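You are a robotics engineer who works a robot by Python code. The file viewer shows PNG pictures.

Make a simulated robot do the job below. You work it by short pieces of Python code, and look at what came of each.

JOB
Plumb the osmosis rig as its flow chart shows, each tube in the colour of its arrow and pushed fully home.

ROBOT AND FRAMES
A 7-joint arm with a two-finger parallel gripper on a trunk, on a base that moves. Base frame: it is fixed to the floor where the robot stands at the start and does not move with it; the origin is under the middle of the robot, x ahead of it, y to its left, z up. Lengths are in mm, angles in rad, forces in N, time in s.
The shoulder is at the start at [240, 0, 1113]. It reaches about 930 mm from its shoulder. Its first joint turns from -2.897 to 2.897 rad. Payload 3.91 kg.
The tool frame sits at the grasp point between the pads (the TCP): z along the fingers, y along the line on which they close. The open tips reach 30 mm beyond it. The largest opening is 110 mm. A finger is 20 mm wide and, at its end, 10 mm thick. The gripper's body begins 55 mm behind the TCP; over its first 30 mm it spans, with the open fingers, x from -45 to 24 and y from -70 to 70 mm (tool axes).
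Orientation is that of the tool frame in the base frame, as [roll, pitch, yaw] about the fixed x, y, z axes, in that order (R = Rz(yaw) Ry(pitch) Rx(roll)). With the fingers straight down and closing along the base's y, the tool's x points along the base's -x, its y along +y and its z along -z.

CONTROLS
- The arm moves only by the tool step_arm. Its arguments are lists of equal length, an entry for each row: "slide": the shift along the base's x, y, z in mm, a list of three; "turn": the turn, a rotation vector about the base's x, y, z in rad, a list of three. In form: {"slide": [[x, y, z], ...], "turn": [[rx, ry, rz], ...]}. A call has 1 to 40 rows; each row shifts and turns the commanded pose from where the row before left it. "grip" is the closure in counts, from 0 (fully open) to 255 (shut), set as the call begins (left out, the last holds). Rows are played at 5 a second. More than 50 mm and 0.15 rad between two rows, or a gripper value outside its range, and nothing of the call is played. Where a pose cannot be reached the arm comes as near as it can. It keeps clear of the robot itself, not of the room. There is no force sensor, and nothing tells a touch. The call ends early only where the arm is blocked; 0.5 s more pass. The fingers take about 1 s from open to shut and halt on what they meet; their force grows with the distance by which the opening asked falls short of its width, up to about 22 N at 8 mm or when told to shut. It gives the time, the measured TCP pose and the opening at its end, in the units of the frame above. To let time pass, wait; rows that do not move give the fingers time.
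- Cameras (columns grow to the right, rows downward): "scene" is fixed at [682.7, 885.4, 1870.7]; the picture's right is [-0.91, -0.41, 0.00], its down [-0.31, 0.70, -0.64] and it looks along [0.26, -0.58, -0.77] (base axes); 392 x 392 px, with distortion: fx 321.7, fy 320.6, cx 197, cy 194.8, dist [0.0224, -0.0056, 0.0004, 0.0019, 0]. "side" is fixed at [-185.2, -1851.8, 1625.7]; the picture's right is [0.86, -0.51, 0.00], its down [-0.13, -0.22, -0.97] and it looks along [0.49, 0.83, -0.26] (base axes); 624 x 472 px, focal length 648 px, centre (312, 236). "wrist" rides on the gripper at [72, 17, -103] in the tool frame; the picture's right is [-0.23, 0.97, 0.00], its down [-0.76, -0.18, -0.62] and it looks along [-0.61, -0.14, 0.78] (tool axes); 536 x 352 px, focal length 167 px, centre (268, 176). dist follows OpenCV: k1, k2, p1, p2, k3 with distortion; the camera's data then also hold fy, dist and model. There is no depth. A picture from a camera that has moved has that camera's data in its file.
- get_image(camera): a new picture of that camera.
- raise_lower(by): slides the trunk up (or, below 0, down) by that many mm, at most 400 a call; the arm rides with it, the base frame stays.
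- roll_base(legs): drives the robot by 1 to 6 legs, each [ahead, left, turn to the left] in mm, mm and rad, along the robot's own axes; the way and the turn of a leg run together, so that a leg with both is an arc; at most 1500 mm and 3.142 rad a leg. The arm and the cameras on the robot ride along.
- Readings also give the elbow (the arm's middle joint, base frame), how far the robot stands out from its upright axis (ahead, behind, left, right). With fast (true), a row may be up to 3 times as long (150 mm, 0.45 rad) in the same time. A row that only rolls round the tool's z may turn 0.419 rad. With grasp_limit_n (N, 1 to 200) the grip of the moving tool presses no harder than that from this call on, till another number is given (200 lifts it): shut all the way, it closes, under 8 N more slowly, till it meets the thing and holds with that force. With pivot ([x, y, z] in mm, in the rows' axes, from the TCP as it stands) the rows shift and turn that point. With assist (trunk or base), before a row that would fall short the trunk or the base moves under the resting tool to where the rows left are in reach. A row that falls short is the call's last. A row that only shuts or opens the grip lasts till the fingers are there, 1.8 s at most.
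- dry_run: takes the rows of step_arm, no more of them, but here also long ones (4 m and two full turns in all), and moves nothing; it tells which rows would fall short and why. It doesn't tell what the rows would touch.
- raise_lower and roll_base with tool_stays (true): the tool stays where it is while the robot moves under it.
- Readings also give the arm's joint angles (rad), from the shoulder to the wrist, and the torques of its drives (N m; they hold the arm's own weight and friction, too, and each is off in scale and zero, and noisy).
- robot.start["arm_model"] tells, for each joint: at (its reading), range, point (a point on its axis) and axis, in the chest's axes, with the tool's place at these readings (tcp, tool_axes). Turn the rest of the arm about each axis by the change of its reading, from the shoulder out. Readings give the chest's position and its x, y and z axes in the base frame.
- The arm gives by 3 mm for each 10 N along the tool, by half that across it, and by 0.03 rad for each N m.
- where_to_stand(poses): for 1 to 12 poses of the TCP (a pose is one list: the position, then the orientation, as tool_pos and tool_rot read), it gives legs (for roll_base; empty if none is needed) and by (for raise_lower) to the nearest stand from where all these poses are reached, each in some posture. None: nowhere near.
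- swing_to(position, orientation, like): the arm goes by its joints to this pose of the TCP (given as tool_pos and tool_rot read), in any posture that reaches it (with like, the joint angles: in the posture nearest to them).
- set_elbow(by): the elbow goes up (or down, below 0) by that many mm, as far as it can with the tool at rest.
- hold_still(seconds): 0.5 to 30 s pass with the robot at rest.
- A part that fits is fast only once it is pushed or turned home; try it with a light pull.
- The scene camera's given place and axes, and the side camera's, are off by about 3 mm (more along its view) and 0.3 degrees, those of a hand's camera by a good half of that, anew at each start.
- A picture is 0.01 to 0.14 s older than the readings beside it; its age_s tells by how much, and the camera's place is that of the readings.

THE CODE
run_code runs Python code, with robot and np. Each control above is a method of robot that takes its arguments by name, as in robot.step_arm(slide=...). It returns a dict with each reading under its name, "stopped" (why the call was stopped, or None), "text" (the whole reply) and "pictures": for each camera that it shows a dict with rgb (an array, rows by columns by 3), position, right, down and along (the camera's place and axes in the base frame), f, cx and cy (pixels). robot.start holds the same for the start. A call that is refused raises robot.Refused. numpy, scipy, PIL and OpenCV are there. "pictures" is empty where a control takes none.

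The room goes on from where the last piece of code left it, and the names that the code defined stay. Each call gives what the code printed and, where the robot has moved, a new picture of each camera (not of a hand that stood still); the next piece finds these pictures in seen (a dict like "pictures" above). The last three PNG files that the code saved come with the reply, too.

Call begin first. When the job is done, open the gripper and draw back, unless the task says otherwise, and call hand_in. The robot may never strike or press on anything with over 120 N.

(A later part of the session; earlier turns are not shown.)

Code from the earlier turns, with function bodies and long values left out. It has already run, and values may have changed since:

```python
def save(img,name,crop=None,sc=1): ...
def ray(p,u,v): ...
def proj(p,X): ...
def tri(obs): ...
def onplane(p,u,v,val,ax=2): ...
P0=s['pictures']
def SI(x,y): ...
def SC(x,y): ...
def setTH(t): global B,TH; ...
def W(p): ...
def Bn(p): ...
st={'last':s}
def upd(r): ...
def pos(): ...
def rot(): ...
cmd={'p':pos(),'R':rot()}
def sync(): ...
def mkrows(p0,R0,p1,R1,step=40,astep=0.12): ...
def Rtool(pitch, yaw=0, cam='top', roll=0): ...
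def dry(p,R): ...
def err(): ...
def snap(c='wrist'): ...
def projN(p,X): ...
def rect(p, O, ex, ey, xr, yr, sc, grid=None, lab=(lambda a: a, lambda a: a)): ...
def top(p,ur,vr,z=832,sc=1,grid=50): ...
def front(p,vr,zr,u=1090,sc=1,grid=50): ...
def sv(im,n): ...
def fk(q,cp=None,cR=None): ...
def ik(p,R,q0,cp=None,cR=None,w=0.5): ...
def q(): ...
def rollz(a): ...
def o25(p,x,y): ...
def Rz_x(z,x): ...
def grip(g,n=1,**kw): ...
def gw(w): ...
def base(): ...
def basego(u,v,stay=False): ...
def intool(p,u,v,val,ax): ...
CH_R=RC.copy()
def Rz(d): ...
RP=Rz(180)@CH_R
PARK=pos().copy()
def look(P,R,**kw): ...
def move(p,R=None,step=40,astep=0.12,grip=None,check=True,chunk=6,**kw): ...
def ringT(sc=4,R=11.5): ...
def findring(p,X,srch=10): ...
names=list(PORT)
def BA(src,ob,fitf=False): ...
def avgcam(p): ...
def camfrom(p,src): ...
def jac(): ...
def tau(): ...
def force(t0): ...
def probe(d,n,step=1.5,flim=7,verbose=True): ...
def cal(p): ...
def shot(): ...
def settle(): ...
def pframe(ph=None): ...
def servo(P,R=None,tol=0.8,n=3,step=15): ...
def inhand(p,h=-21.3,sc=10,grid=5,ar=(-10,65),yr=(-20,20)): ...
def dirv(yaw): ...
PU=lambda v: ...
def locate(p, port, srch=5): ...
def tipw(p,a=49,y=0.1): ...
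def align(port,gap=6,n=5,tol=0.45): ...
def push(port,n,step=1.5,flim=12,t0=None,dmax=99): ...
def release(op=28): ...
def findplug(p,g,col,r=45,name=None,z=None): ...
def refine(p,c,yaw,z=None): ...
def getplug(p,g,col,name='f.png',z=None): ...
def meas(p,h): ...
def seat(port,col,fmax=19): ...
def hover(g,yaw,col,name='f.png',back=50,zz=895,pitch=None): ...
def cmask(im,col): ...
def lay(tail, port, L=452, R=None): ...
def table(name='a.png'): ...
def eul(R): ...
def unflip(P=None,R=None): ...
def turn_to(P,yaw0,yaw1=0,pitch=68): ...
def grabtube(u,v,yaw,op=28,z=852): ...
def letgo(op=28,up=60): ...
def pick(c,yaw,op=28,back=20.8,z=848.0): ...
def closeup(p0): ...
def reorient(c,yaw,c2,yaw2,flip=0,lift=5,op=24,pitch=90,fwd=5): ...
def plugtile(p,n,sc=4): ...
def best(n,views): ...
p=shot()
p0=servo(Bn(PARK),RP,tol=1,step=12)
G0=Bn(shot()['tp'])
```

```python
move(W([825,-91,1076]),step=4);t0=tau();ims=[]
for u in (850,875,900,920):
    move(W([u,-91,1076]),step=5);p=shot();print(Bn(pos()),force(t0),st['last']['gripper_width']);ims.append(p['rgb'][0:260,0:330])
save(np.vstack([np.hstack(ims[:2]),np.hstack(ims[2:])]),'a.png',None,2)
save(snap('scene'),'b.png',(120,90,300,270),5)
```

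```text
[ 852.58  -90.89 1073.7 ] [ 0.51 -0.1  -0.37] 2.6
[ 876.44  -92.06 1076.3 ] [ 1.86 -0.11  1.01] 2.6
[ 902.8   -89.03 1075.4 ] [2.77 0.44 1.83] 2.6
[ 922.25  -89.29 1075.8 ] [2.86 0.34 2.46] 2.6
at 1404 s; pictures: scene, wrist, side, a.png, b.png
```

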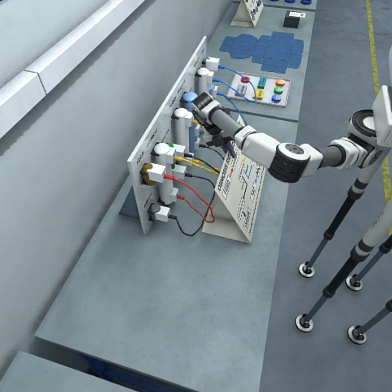

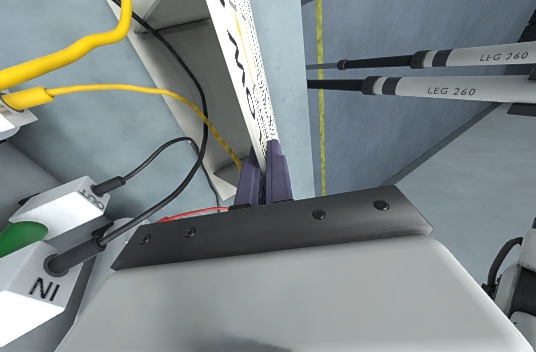

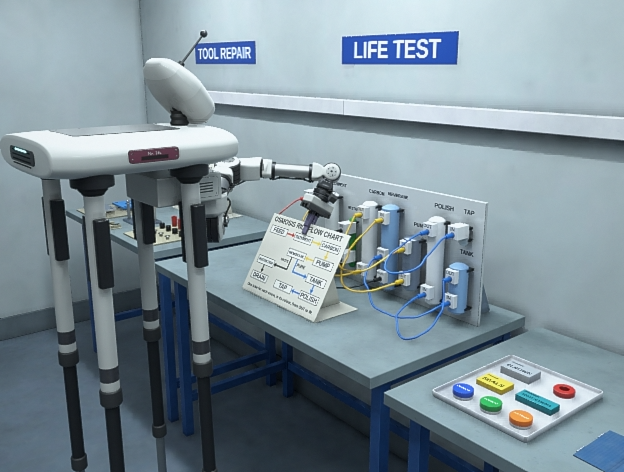

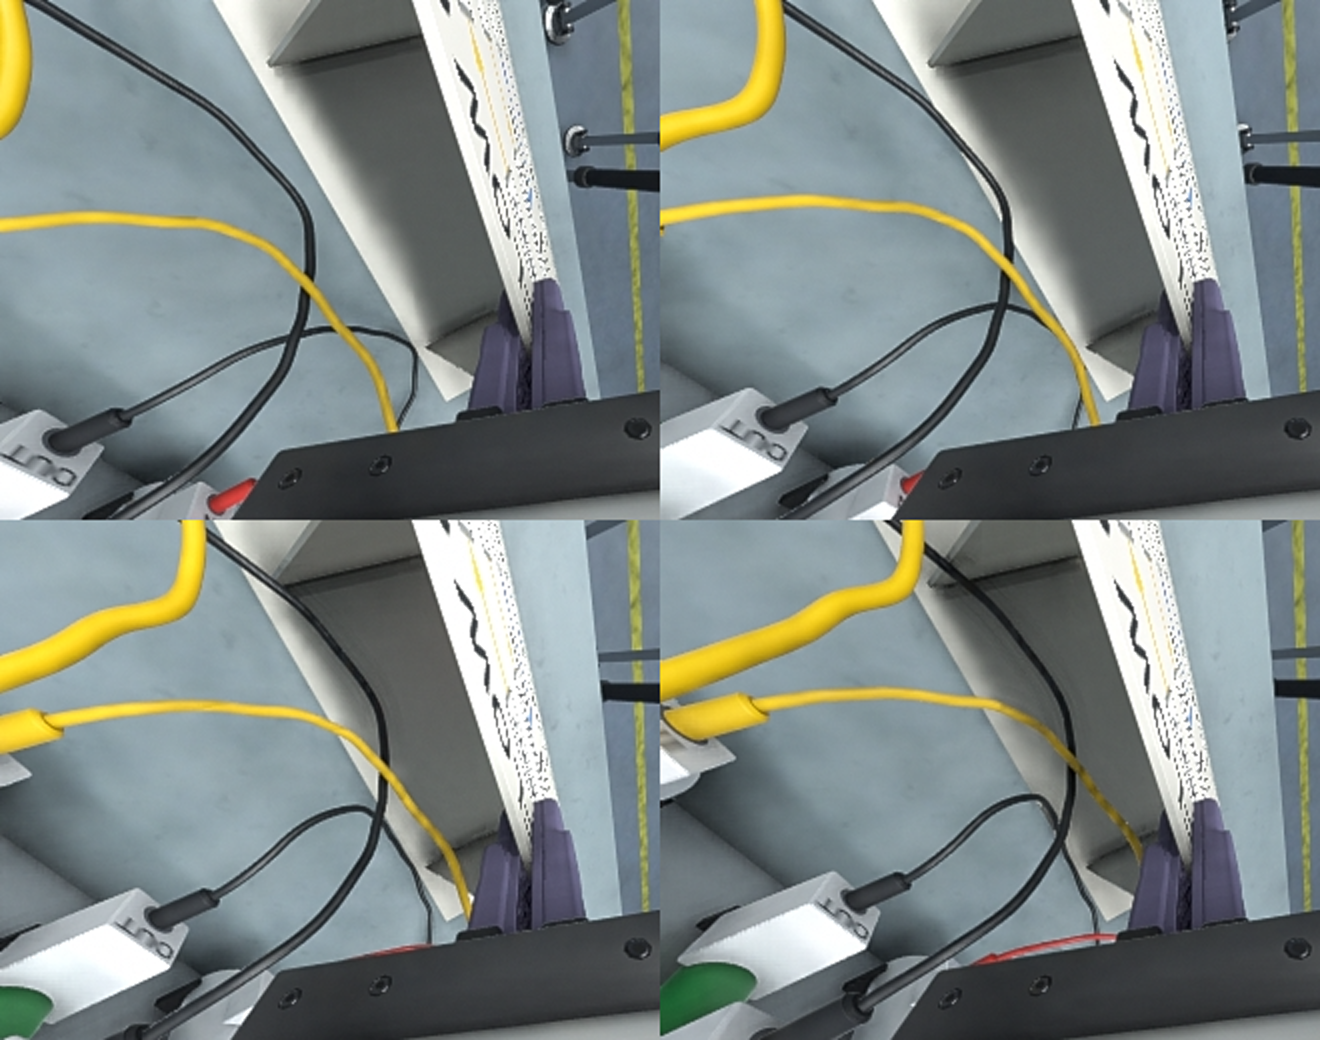

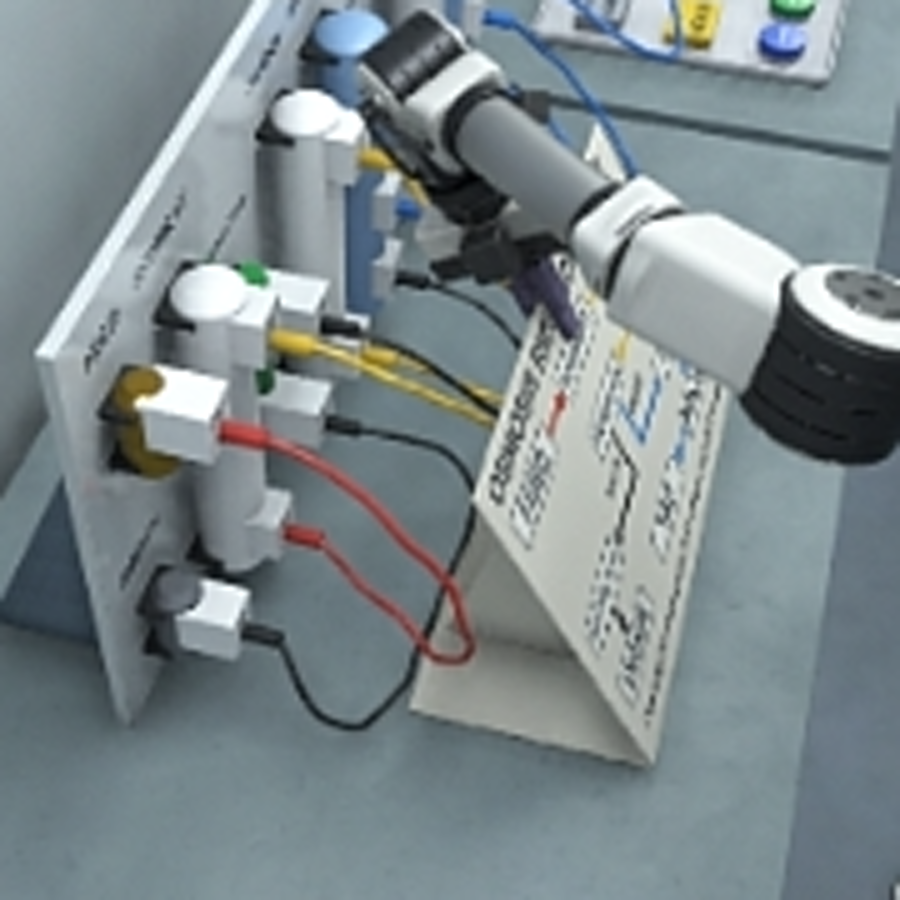

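```python
ims=[]
for u in (935,950,962):
    move(W([u,-91,1076]),step=4);p=shot();print(Bn(pos()),force(t0),st['last']['gripper_width'],q());ims.append(p['rgb'][0:260,0:330])
save(np.hstack(ims),'a.png',None,1.6)
save(snap('scene'),'b.png',(120,90,300,270),5)
save(snap('side'),'c.png',(240,150,500,360),4)
```

```text
[ 937.61  -89.89 1075.6 ] [4.47 0.78 5.39] 2.6 [-0.87  1.87  1.62  1.59  0.93  1.92  0.83]
[ 951.43  -89.98 1075.1 ] [3.7  0.2  3.32] 2.6 [-0.83  1.86  1.63  1.53  0.94  1.93  0.85]
[ 963.33  -91.52 1075.7 ] [4.64 0.75 5.14] 2.6 [-0.8   1.91  1.7   1.48  0.91  1.91  0.91]
at 1408 s; pictures: scene, wrist, side, a.png, b.png, c.png
```

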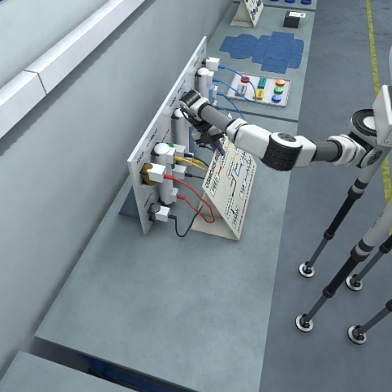

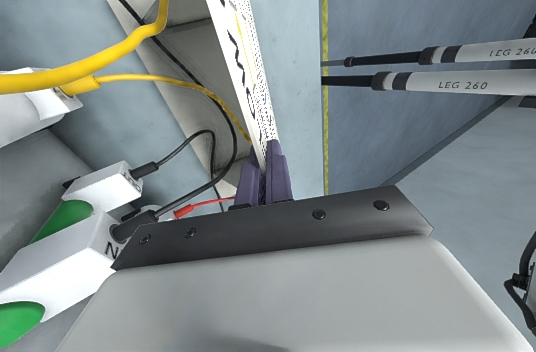

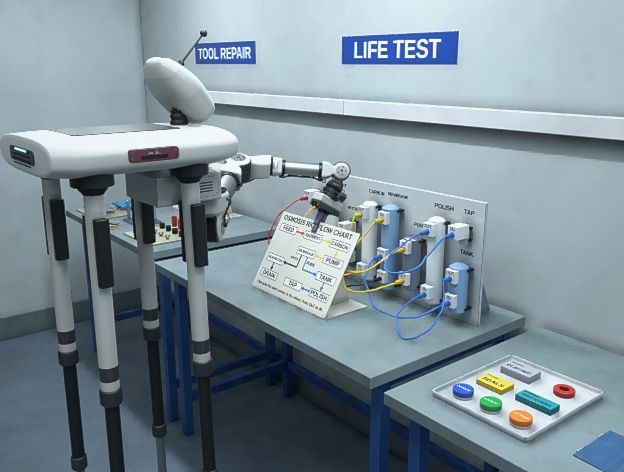

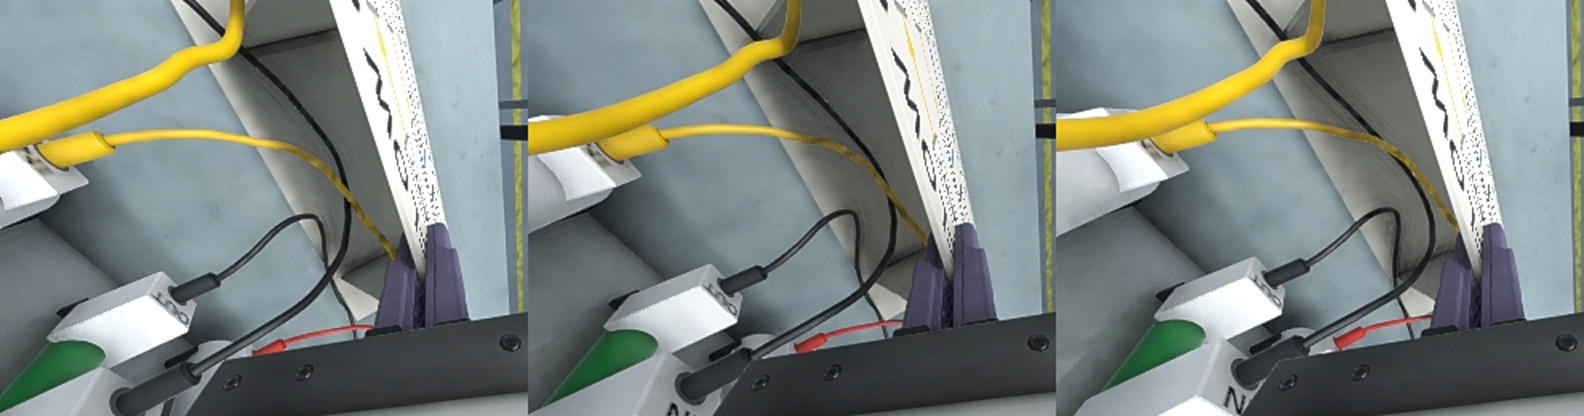

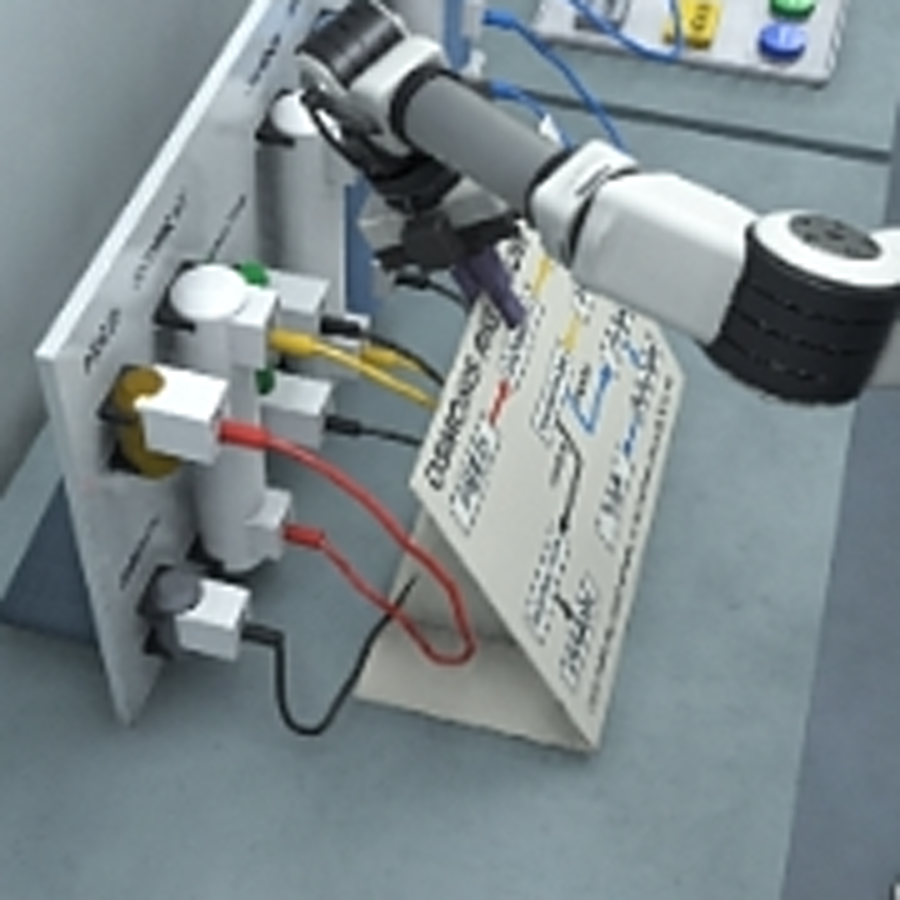

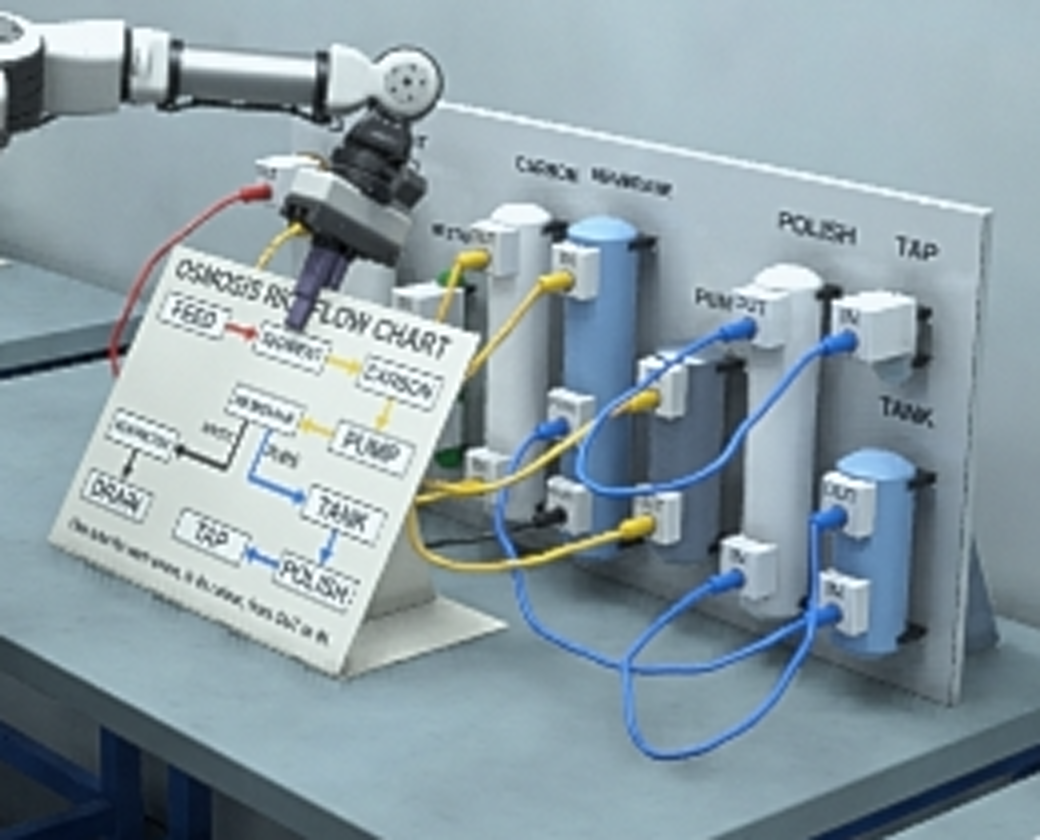

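```python
move(cmd['p']-[0,0,2],step=2);print(Bn(pos()))
sA=snap('side')
print(grip(gw(45),6));upd(robot.hold_still(seconds=3))
p=shot();save(p,'a.png',None,1.5)
sB=snap('side')
save(np.hstack([x['rgb'][190:330,240:390] for x in (P0['side'],sA,sB)]),'b.png',None,3.4)
```

```text
[ 964.37  -90.55 1075.7 ]
44.8
at 1413 s; pictures: scene, wrist, side, a.png, b.png
```

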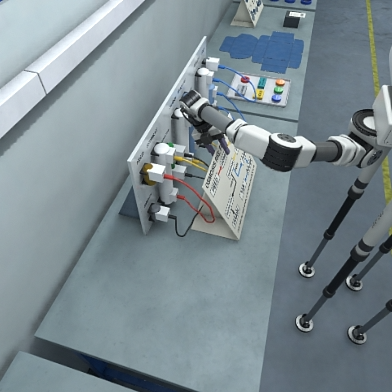

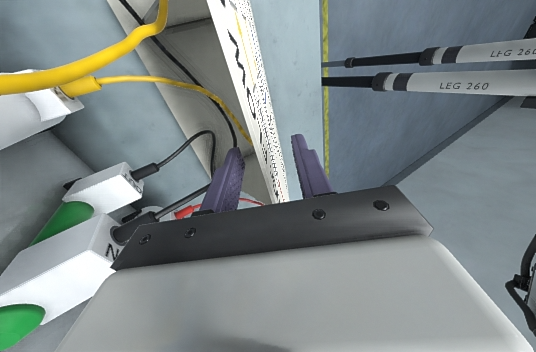

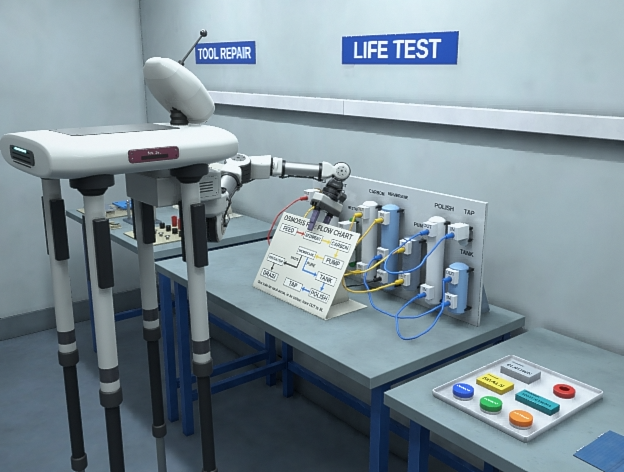

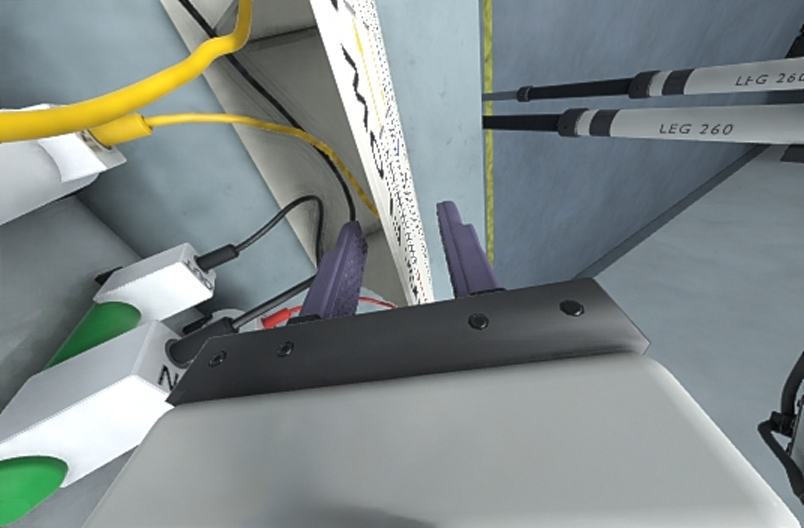

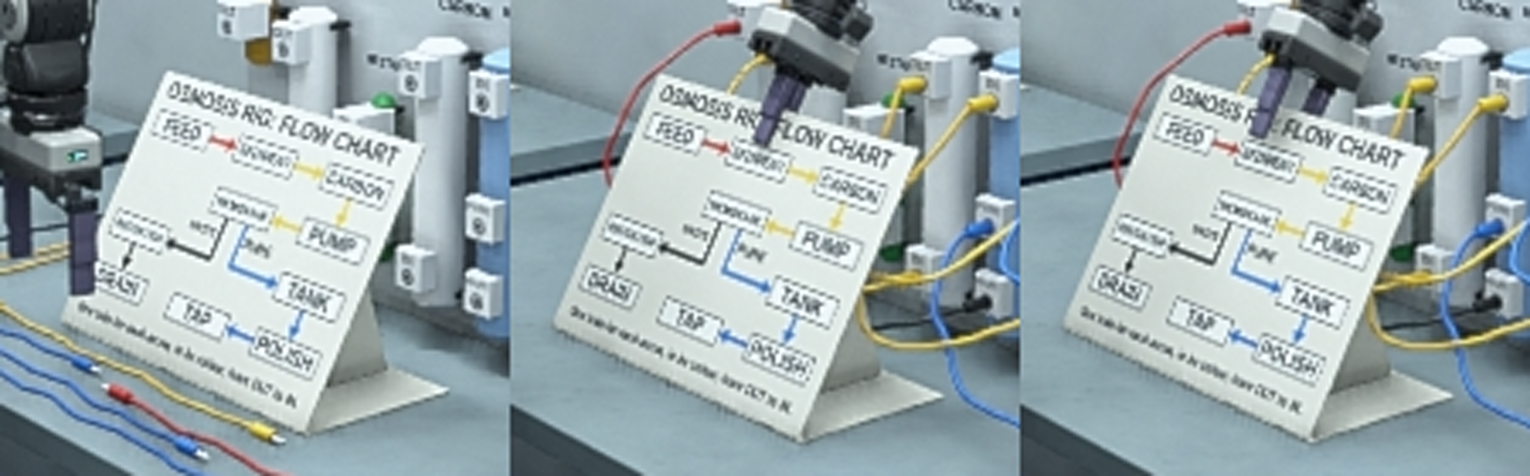

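```python
move(cmd['p']-CH_R[:,2]*60,step=15)
move(W([940,-90,1200]),CH_R,step=20)
move(W([890,-90,1230]),Rz_x([0,0,-1],[0,-1,0]))
move(W([900,-90,1240]),Rtool(60,0),grip=0)
basego(170,-130,True)
FV=[]
for v in (85,-120,-330,-500):
    move(W([990,v,1215]),Rtool(45,0));settle();FV.append(shot())
T=[plugtile(best(n,FV),n) for n in names]
sv(np.vstack([np.hstack(T[:9]),np.hstack(T[9:])]),'a.png')
save(FV[1],'b.png',(0,0,536,230),2.7)
move(W([800,-200,1280]),Rtool(55,0))
basego(0,-130)
s1=snap('scene');d1=snap('side');upd(robot.hold_still(seconds=25));s2=snap('scene');d2=snap('side')
sv(np.vstack([top(x,(760,1120),(-400,260),z=820,sc=1.2,grid=50) for x in (P0['scene'],s1,s2)]),'c.png')
print(st['last']['text'])
```

```text
time: 1462.5
tool_pos: [647.3, -119.1, 1282.9]
tool_rot: [3.14, -0.61, 0.132]
gripper_width: 110.0
joint angles: [-0.904, 1.918, 0.829, 2.15, 1.463, 1.815, -1.307]
joint torques: [1.47, 10.9, -3.76, -4.08, 0.49, 0.13, 0.21]
elbow: [436.8, 182.1, 1305.6]
trunk travel left (down, up): [-674.0, 9.0]
robot x, y, heading: [18.1, -129.0, 0.15]
stands out: [652.0, 340.0, 340.0, 340.0]
chest position: [153.7, -107.0, 1158.8]
chest axes: [[0.9884, 0.1517, 0.0], [-0.1517, 0.9884, 0.0], [0.0, 0.0, 1.0]]
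at 1462 s; pictures: scene, wrist, side, a.png, b.png, c.png
```

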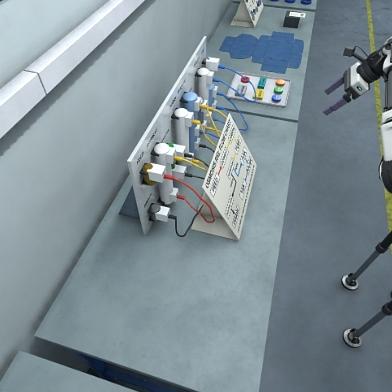

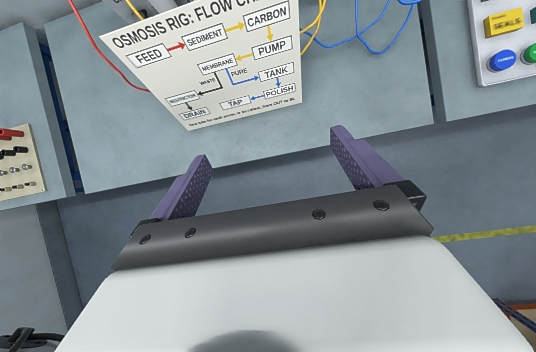

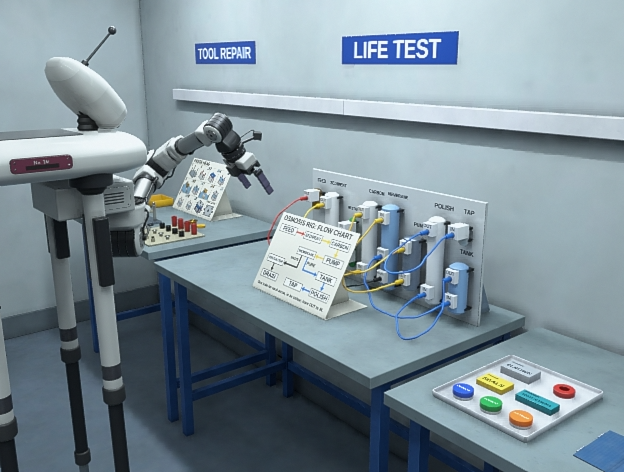

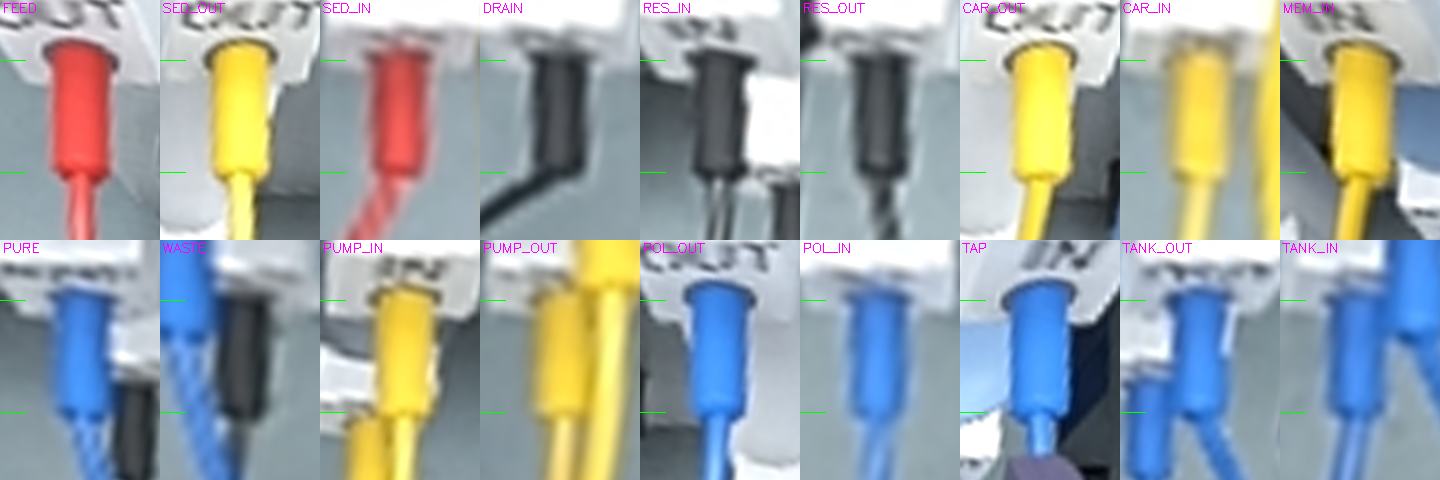

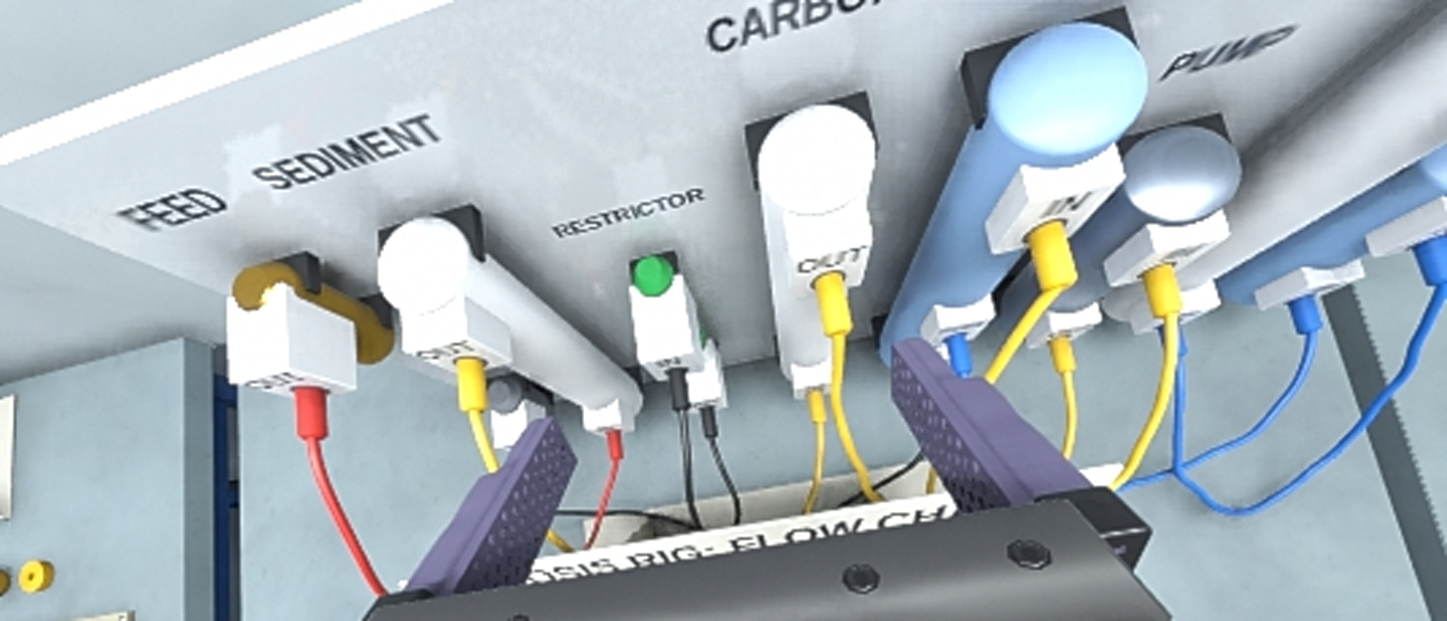

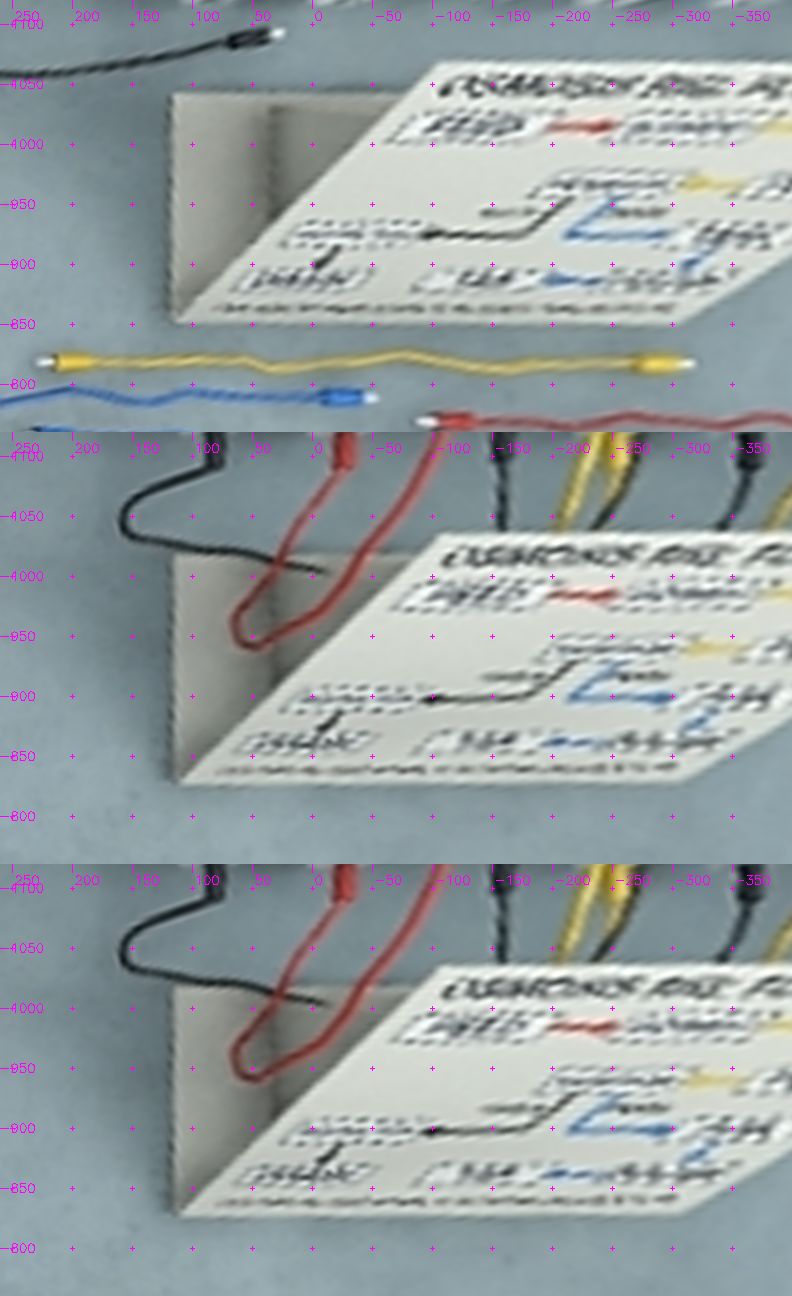

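Request:
hand_in()

```text
Handed in.
```

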